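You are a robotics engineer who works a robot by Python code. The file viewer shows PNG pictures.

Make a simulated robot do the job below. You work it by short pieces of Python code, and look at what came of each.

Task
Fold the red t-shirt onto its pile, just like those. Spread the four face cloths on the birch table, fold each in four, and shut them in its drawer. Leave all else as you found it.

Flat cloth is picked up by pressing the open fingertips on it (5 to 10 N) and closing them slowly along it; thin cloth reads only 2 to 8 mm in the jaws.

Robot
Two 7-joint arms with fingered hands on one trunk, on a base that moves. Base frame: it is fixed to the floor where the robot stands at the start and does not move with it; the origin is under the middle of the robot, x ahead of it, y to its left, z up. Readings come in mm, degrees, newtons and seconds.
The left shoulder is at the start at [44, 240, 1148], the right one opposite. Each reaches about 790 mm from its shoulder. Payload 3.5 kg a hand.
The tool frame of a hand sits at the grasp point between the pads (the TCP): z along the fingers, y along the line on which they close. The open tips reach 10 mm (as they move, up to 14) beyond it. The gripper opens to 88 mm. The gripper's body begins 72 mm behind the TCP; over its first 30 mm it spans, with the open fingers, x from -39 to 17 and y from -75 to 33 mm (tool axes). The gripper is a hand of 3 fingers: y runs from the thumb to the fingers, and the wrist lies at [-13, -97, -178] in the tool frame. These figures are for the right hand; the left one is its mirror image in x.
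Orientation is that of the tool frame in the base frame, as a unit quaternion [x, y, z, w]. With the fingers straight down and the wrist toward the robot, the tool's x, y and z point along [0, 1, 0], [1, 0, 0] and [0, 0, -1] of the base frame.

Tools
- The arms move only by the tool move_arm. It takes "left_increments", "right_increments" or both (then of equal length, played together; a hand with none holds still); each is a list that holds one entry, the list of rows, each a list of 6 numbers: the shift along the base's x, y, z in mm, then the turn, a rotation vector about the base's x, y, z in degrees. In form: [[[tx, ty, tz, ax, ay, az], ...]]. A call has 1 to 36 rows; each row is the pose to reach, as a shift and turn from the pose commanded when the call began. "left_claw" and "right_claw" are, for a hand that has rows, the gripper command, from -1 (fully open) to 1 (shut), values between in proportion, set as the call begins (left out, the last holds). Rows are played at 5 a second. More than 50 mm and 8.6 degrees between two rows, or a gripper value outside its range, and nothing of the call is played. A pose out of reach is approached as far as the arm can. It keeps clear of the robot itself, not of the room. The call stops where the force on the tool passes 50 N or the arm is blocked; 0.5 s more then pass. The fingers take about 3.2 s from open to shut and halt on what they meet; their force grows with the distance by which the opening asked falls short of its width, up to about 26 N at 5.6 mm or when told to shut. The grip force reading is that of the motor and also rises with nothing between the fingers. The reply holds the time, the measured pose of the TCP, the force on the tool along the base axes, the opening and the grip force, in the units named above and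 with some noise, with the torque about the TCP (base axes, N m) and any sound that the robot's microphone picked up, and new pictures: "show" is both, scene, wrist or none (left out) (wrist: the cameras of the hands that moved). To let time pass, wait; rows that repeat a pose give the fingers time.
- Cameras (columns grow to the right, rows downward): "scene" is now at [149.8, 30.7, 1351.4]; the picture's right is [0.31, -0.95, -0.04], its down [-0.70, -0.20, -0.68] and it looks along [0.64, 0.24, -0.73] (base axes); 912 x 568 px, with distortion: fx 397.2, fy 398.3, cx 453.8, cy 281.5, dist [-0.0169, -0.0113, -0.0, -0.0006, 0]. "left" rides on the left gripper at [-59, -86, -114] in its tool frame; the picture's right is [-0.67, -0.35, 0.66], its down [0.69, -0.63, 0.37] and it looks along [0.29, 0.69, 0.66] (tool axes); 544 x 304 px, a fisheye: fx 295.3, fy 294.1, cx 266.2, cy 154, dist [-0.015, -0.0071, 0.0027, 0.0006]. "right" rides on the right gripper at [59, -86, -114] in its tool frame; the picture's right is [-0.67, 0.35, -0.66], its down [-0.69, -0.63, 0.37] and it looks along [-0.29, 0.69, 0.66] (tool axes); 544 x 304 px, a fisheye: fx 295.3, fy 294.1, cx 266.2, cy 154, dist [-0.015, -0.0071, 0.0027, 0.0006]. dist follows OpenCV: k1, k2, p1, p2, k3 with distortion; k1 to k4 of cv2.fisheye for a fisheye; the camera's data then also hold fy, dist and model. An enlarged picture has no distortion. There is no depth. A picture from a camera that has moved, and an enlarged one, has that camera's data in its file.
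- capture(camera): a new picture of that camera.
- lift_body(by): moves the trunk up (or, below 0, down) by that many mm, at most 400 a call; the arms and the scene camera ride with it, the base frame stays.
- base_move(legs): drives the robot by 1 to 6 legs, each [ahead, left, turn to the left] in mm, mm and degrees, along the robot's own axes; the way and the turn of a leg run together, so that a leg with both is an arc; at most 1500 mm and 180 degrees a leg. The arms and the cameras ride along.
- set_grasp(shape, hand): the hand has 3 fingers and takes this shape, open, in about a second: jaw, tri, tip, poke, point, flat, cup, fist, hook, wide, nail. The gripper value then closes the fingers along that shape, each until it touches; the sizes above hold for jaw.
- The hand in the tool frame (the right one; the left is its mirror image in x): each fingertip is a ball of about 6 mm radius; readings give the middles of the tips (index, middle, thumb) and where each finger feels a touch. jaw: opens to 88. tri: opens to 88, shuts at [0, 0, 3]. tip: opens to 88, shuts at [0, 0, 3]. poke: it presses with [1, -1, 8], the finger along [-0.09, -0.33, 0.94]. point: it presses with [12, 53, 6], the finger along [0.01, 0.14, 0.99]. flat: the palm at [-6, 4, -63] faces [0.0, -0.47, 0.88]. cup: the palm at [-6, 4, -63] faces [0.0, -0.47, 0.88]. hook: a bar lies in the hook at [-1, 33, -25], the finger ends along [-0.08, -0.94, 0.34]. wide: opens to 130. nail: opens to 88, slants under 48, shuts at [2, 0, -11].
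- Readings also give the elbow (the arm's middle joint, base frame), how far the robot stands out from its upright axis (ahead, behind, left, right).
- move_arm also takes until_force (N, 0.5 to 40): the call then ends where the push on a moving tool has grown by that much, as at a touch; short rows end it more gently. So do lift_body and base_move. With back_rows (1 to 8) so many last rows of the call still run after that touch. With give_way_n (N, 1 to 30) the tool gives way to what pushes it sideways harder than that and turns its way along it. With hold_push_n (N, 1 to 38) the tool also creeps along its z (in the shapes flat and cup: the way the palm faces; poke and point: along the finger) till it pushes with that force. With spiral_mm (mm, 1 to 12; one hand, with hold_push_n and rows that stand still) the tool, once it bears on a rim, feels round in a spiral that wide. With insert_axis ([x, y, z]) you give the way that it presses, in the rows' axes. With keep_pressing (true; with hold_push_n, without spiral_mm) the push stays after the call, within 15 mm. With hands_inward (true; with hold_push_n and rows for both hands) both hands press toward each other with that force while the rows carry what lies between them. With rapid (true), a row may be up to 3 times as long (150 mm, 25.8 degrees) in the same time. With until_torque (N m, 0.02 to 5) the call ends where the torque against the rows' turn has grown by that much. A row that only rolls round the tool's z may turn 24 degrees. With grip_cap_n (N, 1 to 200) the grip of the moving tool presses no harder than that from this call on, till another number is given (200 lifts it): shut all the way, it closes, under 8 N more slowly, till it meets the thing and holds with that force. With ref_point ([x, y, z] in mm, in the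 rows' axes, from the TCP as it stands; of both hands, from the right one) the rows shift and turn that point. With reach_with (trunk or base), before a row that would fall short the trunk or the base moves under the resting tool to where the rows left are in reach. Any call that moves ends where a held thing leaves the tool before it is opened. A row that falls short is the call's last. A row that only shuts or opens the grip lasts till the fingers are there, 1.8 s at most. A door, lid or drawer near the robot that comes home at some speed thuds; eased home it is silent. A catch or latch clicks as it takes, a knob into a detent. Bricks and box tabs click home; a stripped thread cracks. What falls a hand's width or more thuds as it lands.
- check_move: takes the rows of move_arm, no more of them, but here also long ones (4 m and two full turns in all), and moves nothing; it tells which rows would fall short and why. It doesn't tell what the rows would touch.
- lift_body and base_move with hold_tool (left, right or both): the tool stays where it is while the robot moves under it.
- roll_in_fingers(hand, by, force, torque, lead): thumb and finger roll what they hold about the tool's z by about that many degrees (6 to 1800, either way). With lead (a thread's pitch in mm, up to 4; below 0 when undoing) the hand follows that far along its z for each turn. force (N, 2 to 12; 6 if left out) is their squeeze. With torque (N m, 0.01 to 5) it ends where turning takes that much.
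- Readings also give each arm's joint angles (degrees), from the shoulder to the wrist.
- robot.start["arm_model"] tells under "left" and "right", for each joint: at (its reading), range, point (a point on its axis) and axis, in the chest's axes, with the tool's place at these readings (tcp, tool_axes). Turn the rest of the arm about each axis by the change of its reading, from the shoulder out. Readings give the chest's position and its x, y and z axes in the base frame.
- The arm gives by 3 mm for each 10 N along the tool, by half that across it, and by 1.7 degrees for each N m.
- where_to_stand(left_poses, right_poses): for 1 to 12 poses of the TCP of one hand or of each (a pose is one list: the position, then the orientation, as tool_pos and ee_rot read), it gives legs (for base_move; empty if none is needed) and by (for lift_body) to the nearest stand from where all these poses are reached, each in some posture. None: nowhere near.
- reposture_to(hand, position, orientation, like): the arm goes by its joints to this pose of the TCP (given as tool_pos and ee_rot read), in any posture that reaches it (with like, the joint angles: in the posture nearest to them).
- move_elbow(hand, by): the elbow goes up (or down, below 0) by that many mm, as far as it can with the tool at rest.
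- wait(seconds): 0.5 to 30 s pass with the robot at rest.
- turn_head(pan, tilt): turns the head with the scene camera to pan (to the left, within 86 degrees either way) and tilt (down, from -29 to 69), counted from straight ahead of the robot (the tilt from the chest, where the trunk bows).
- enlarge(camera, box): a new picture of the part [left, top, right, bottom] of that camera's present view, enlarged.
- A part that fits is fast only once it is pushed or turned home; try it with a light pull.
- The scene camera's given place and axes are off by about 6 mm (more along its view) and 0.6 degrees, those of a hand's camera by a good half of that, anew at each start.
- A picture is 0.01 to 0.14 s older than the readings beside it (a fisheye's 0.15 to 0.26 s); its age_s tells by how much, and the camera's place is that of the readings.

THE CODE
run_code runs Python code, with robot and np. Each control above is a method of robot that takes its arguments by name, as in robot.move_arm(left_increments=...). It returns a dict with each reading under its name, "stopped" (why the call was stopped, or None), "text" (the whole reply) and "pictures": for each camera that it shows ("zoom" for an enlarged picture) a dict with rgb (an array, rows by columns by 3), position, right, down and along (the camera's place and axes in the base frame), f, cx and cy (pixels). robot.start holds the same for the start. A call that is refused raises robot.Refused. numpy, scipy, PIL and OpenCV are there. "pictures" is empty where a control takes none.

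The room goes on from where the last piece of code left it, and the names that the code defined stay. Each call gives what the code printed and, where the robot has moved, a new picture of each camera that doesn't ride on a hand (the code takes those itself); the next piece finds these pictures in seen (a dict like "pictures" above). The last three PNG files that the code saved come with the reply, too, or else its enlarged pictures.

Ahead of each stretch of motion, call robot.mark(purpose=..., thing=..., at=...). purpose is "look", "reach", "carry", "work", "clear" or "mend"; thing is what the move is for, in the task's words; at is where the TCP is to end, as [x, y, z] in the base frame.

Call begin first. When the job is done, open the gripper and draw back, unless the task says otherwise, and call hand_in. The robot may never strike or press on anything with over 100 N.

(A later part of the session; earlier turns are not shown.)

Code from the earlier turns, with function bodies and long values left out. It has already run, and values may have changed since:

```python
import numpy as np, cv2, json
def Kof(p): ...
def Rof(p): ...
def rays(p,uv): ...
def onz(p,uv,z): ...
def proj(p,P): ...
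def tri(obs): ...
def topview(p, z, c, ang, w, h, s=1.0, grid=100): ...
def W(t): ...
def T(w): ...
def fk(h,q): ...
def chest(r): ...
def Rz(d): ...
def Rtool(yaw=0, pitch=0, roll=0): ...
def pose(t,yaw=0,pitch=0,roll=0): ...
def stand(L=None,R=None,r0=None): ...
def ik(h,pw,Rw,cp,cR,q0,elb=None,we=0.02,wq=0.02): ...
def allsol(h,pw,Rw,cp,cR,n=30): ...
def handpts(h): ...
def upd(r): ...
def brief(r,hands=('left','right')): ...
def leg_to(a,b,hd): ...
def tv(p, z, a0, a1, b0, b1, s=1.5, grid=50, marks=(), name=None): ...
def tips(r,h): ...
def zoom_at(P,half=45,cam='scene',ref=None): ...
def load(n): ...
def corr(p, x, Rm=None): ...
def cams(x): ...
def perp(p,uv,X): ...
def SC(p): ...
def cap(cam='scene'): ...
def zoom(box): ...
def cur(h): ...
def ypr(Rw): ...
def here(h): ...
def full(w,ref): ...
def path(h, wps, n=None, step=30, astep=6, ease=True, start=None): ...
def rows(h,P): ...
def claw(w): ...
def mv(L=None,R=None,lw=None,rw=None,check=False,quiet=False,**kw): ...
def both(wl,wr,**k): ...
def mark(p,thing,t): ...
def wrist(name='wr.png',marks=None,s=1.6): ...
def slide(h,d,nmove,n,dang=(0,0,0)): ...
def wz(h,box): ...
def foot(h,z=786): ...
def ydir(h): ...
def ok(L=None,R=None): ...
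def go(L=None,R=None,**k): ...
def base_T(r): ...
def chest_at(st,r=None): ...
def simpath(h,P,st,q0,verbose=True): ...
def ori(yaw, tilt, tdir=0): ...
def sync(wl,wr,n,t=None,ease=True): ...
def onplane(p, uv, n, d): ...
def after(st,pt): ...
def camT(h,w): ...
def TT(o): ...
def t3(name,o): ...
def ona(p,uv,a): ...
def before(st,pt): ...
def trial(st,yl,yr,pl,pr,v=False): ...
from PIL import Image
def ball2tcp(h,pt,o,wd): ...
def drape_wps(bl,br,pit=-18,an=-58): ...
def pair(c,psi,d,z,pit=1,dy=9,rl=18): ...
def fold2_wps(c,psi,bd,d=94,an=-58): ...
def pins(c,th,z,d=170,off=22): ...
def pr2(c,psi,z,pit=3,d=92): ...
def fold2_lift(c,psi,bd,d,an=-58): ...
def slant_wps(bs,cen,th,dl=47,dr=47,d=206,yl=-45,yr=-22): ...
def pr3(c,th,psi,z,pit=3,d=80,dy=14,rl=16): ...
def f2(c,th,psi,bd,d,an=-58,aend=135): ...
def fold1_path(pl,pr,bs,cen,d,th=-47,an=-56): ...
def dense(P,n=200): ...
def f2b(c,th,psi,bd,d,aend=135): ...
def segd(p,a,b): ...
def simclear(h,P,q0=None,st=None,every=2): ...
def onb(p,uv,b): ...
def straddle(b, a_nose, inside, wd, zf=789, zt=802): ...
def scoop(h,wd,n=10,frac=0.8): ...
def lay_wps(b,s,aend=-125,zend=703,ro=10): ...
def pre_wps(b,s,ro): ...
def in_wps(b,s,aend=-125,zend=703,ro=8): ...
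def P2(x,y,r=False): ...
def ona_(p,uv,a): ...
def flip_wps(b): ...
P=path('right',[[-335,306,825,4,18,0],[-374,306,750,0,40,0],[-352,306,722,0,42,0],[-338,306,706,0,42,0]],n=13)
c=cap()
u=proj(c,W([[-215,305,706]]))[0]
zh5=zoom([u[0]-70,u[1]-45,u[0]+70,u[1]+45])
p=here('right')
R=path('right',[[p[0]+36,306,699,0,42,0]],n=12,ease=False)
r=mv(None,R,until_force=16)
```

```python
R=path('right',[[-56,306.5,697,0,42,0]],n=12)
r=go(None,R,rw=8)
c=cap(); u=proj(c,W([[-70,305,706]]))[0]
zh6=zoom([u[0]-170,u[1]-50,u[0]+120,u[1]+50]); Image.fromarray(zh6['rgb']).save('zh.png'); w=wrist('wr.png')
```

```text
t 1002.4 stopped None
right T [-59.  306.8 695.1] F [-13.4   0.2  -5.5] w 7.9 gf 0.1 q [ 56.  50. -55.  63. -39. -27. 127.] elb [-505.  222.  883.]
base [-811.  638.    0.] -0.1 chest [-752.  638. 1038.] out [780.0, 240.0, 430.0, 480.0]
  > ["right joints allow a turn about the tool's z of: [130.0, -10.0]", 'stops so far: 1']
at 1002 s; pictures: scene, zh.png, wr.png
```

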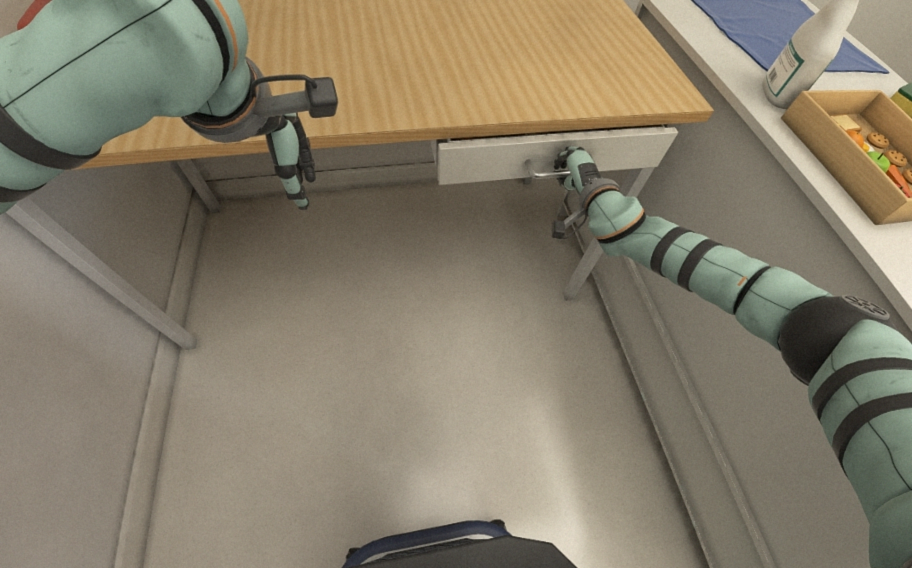

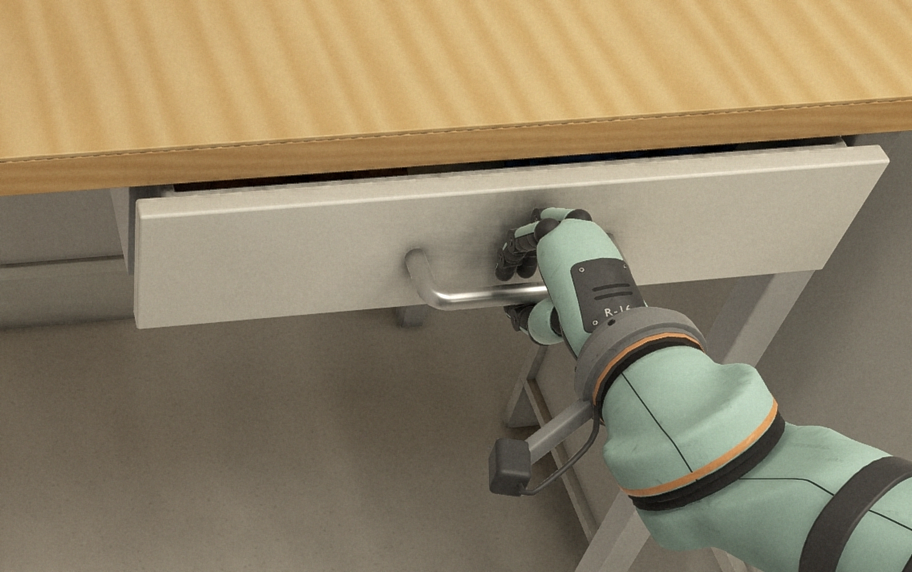

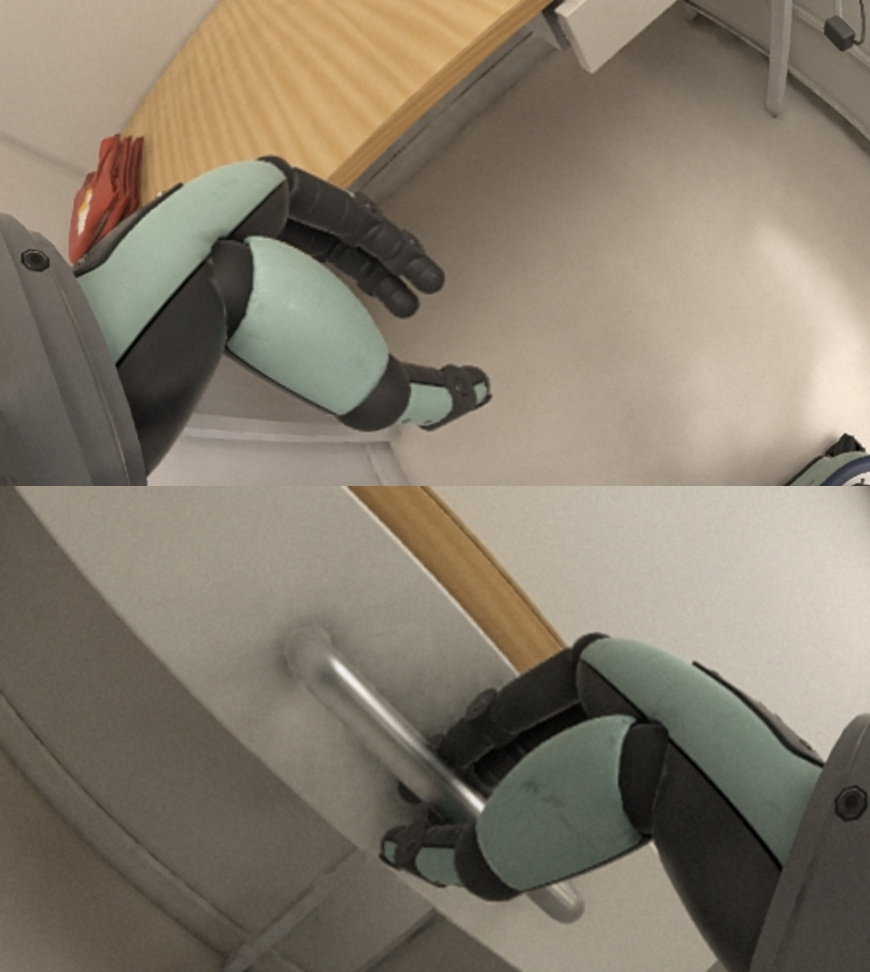

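```python
R=path('right',[[-19,306.5,697,0,42,0]],n=12,ease=False,start=[-56,306.5,697,0,42,0])
r=mv(None,R,until_force=12)
c=cap(); u=proj(c,W([[-50,305,706]]))[0]
zh6=zoom([u[0]-170,u[1]-50,u[0]+120,u[1]+50]); Image.fromarray(zh6['rgb']).save('zh.png'); w=wrist('wr.png')
```

```text
t 1005.2 stopped stopped in row 11 (right hand): the force on the tool changed by as much as was asked; the commanded pose now lies on the row's line, as far along as the tool got
right T [-32.1 306.6 697.3] F [-16.2   1.   -2.6] w 7.4 gf 0.0 q [ 60.  45. -54.  52. -50. -22. 135.] elb [-485.  249.  881.]
base [-811.  638.    0.] -0.1 chest [-753.  638. 1038.] out [800.0, 240.0, 430.0, 460.0]
  > ["right joints allow a turn about the tool's z of: [100.0, 0.0]", 'heard: thud', 'stops so far: 1', "stopped in row 11 (right hand): the force on the tool changed by as much as was asked; the commanded pose now lies on the row's line, as far along as the tool got"]
STOPPED stopped in row 11 (right hand): the force on the tool changed by as much as was asked; the commanded pose now lies on the row's line, as far along as the tool got
at 1005 s; pictures: scene, zh.png, wr.png
```

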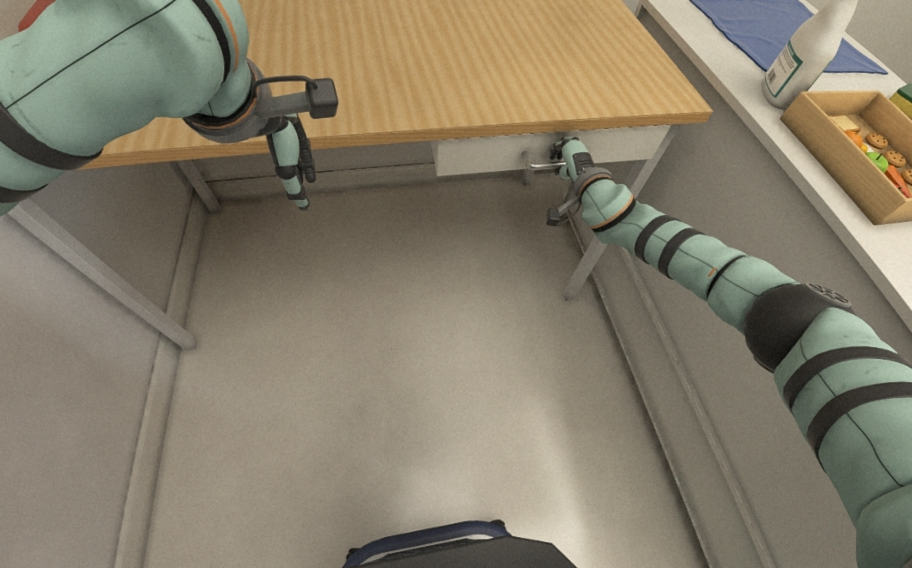

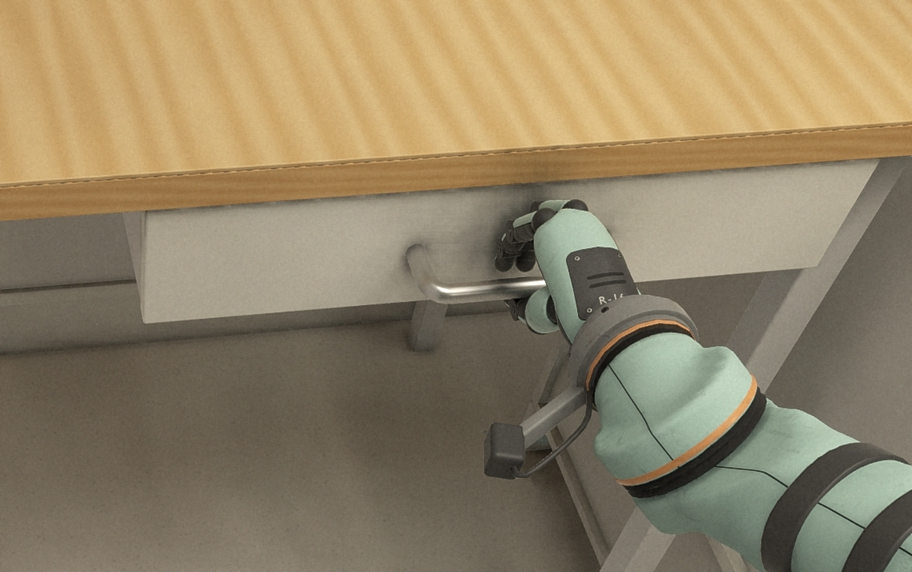

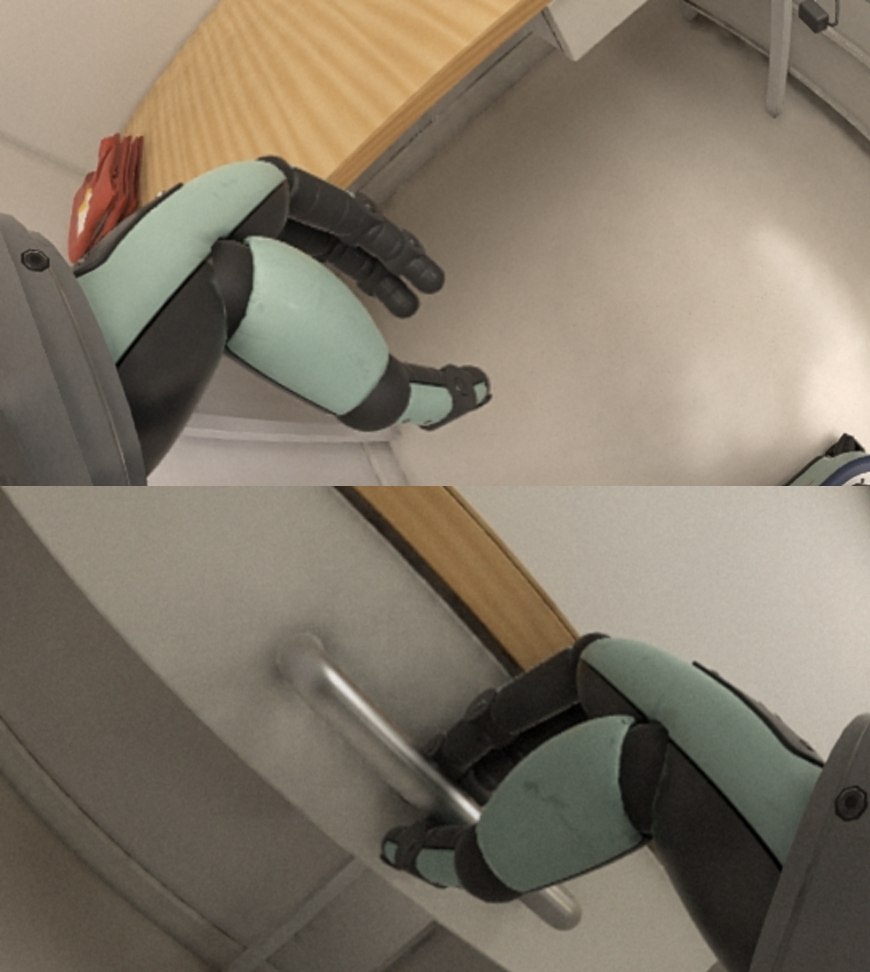

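```python
mark('clear','drawer',[-260,360,860])
p=here('right')
R=np.array([p+np.array([-14,0,7,0,0,0])*u for u in (0.25,0.5,0.75,0.95,1,1)])
r=go(None,R,rw=32)
p=here('right')
R=path('right',[[p[0]-24,306,p[2]+28,0,42,0],[-130,312,780,0,32,0],[-260,340,860,0,8,0]],n=13)
simclear('right',R,every=4); ok(None,R)
r=mv(None,R[:4])
R=path('right',[[-150,316,792,0,29,0],[-260,340,860,0,8,0]],n=9)
L=path('left',[[-275,760,890,0,-4,-3]],n=9)
r=go(L,R,lw=88,rw=88)
c=cap(); u=proj(c,W([[-50,305,706]]))[0]
zh7=zoom([u[0]-140,u[1]-50,u[0]+130,u[1]+50]); Image.fromarray(zh7['rgb']).save('zh.png'); w=wrist('wr.png',marks=[[-50,245,706.5],[-50,366,706.5],[-12,534,669]])
```

```text
t 1006.9 stopped None
right T [-45.3 306.4 704.9] F [-8.1 -0.6 -2.2] w 35.5 gf 0.0 q [ 58.  49. -55.  60. -39. -26. 128.] elb [-496.  230.  888.]
base [-811.  638.    0.] -0.1 chest [-752.  637. 1038.] out [800.0, 240.0, 430.0, 480.0]
  > ["right joints allow a turn about the tool's z of: [120.0, -10.0]", 'stops so far: 1']
right [-53. 306. 715.  -0.  42.  -0.] 0.0 [ 58.  51. -56.  64. -35. -28. 125.] elb [-498.  218.  893.] wr [-244.  294.  781.] bot 486
right [-115.  310.  770.    0.   35.    0.] 0.0 [ 62.  70. -65.  93.   1. -41. 111.] elb [-524.  159.  967.] wr [-296.  297.  860.] bot 516
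right [-199.  324.  825.    0.   20.    0.] 0.0 [ 75.  86. -72. 115.  39. -52.  96.] elb [-554.  131. 1051.] wr [-350.  312.  960.] bot 557
right [-260.  340.  860.    0.    8.    0.] 0.0 [ 84.  93. -73. 125.  67. -63.  89.] elb [-575.  126. 1088.] wr [-381.  327. 1022.] bot 586
t 1008.9 stopped None
right T [-93.8 306.6 756.6] F [ 1.4  0.  -2. ] w 32.2 gf 0.1 q [ 60.  66. -62.  86. -10. -38. 116.] elb [-521.  171.  947.]
base [-811.  638.    0.] -0.1 chest [-751.  637. 1038.] out [750.0, 240.0, 430.0, 530.0]
  > ["right joints allow a turn about the tool's z of: [150.0, -300.0]", 'stops so far: 1']
t 1011.3 stopped None
left T [-274.4  760.2  890.3] F [ 0.7  0.3 -0.8] w 82.3 gf 0.1 q [  80.   56.  -47.  119.   96. -116.  112.] elb [-449. 1046. 1000.]
right T [-260.5  339.9  860.2] F [ 2.5 -0.5 -2. ] w 81.7 gf 0.1 q [ 84.  94. -73. 126.  66. -62.  88.] elb [-581.  127. 1093.]
base [-811.  638.    0.] -0.1 chest [-752.  638. 1039.] out [610.0, 240.0, 480.0, 580.0]
  > ["left joints allow a turn about the tool's z of: [130.0, -90.0]", "right joints allow a turn about the tool's z of: [60.0, -30.0]", 'stops so far: 1']
at 1012 s; pictures: scene, zh.png, wr.png
```

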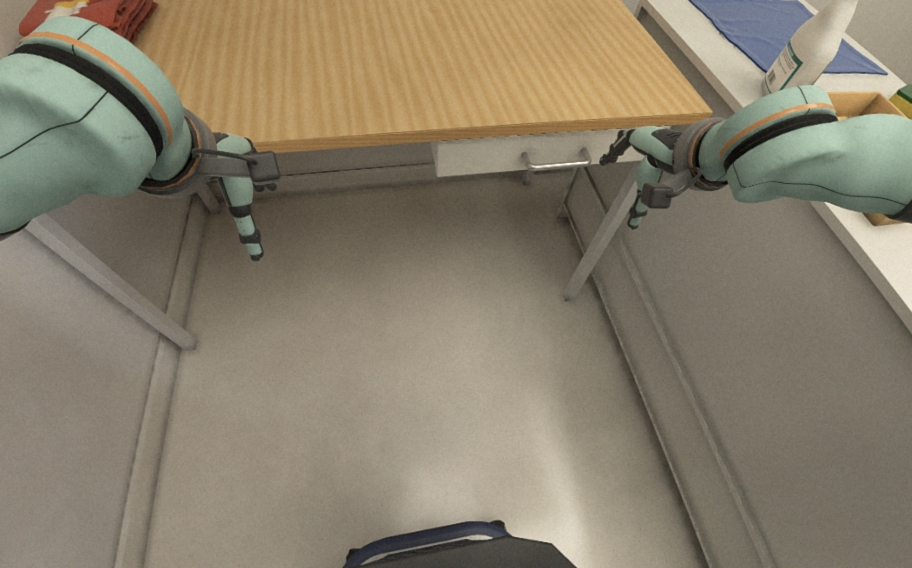

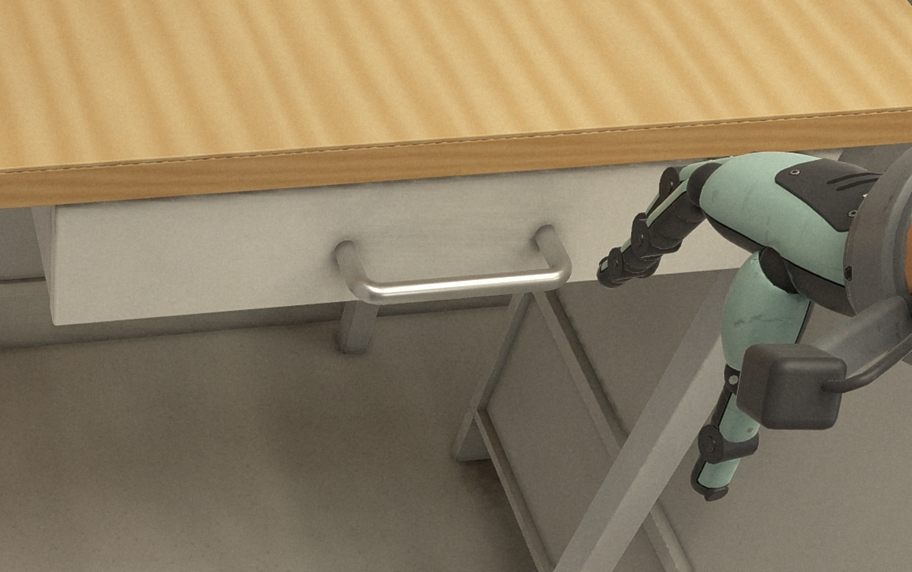

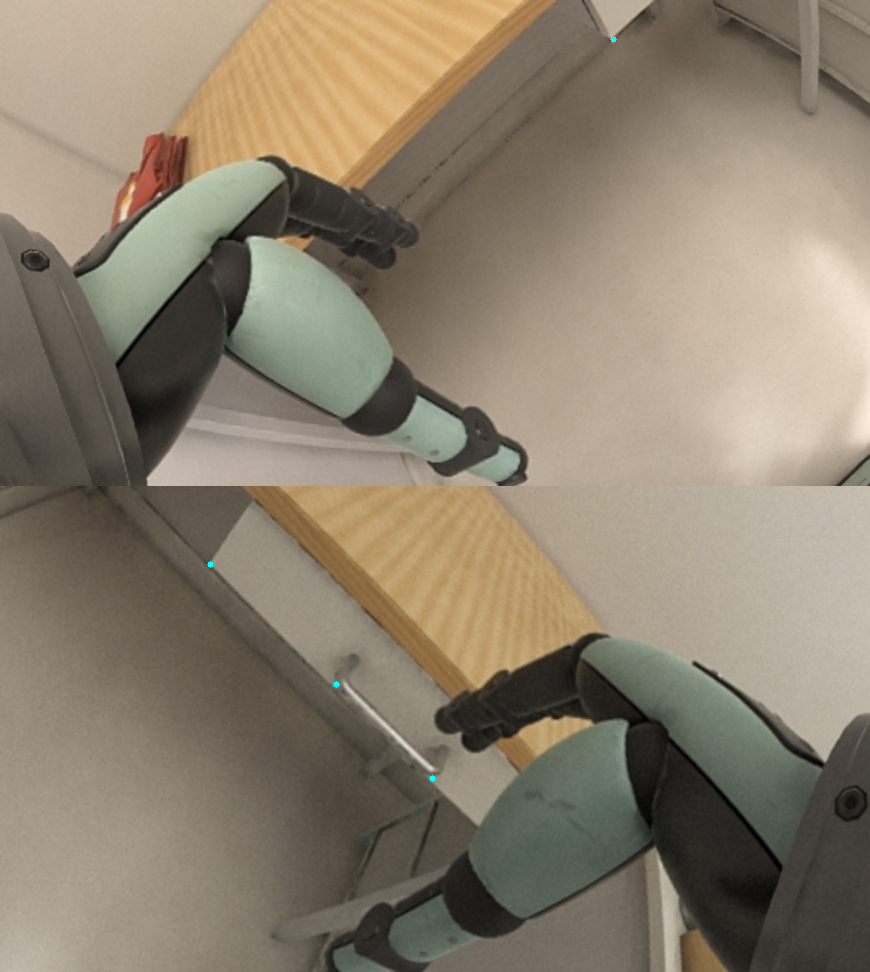

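```python
print(T(onz(zh7,[(368,293),(562,279)],707.5)).round())
zl=wz('left',[50,65,140,155]); Image.fromarray(zl['rgb']).save('z2.png')
zs=zoom([0,0,190,90]); Image.fromarray(zs['rgb']).save('z3.png')
```

```text
[[-48. 365. 708.]
 [-50. 251. 708.]]
at 1014 s; pictures: z2.png, z3.png
```

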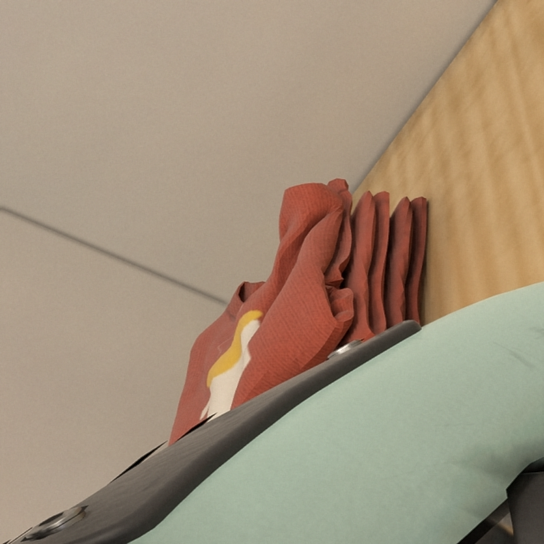

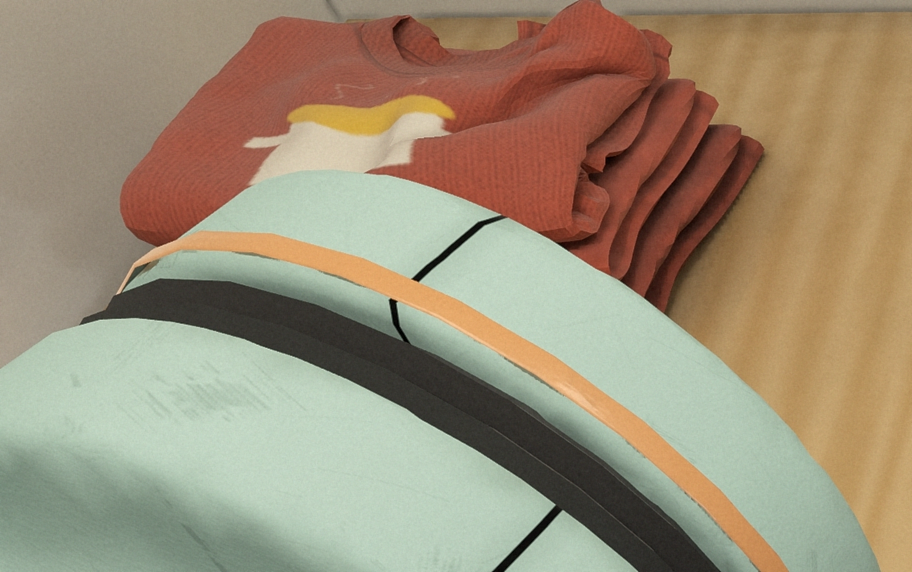

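Request:
hand_in()

```text
Handed in.
```

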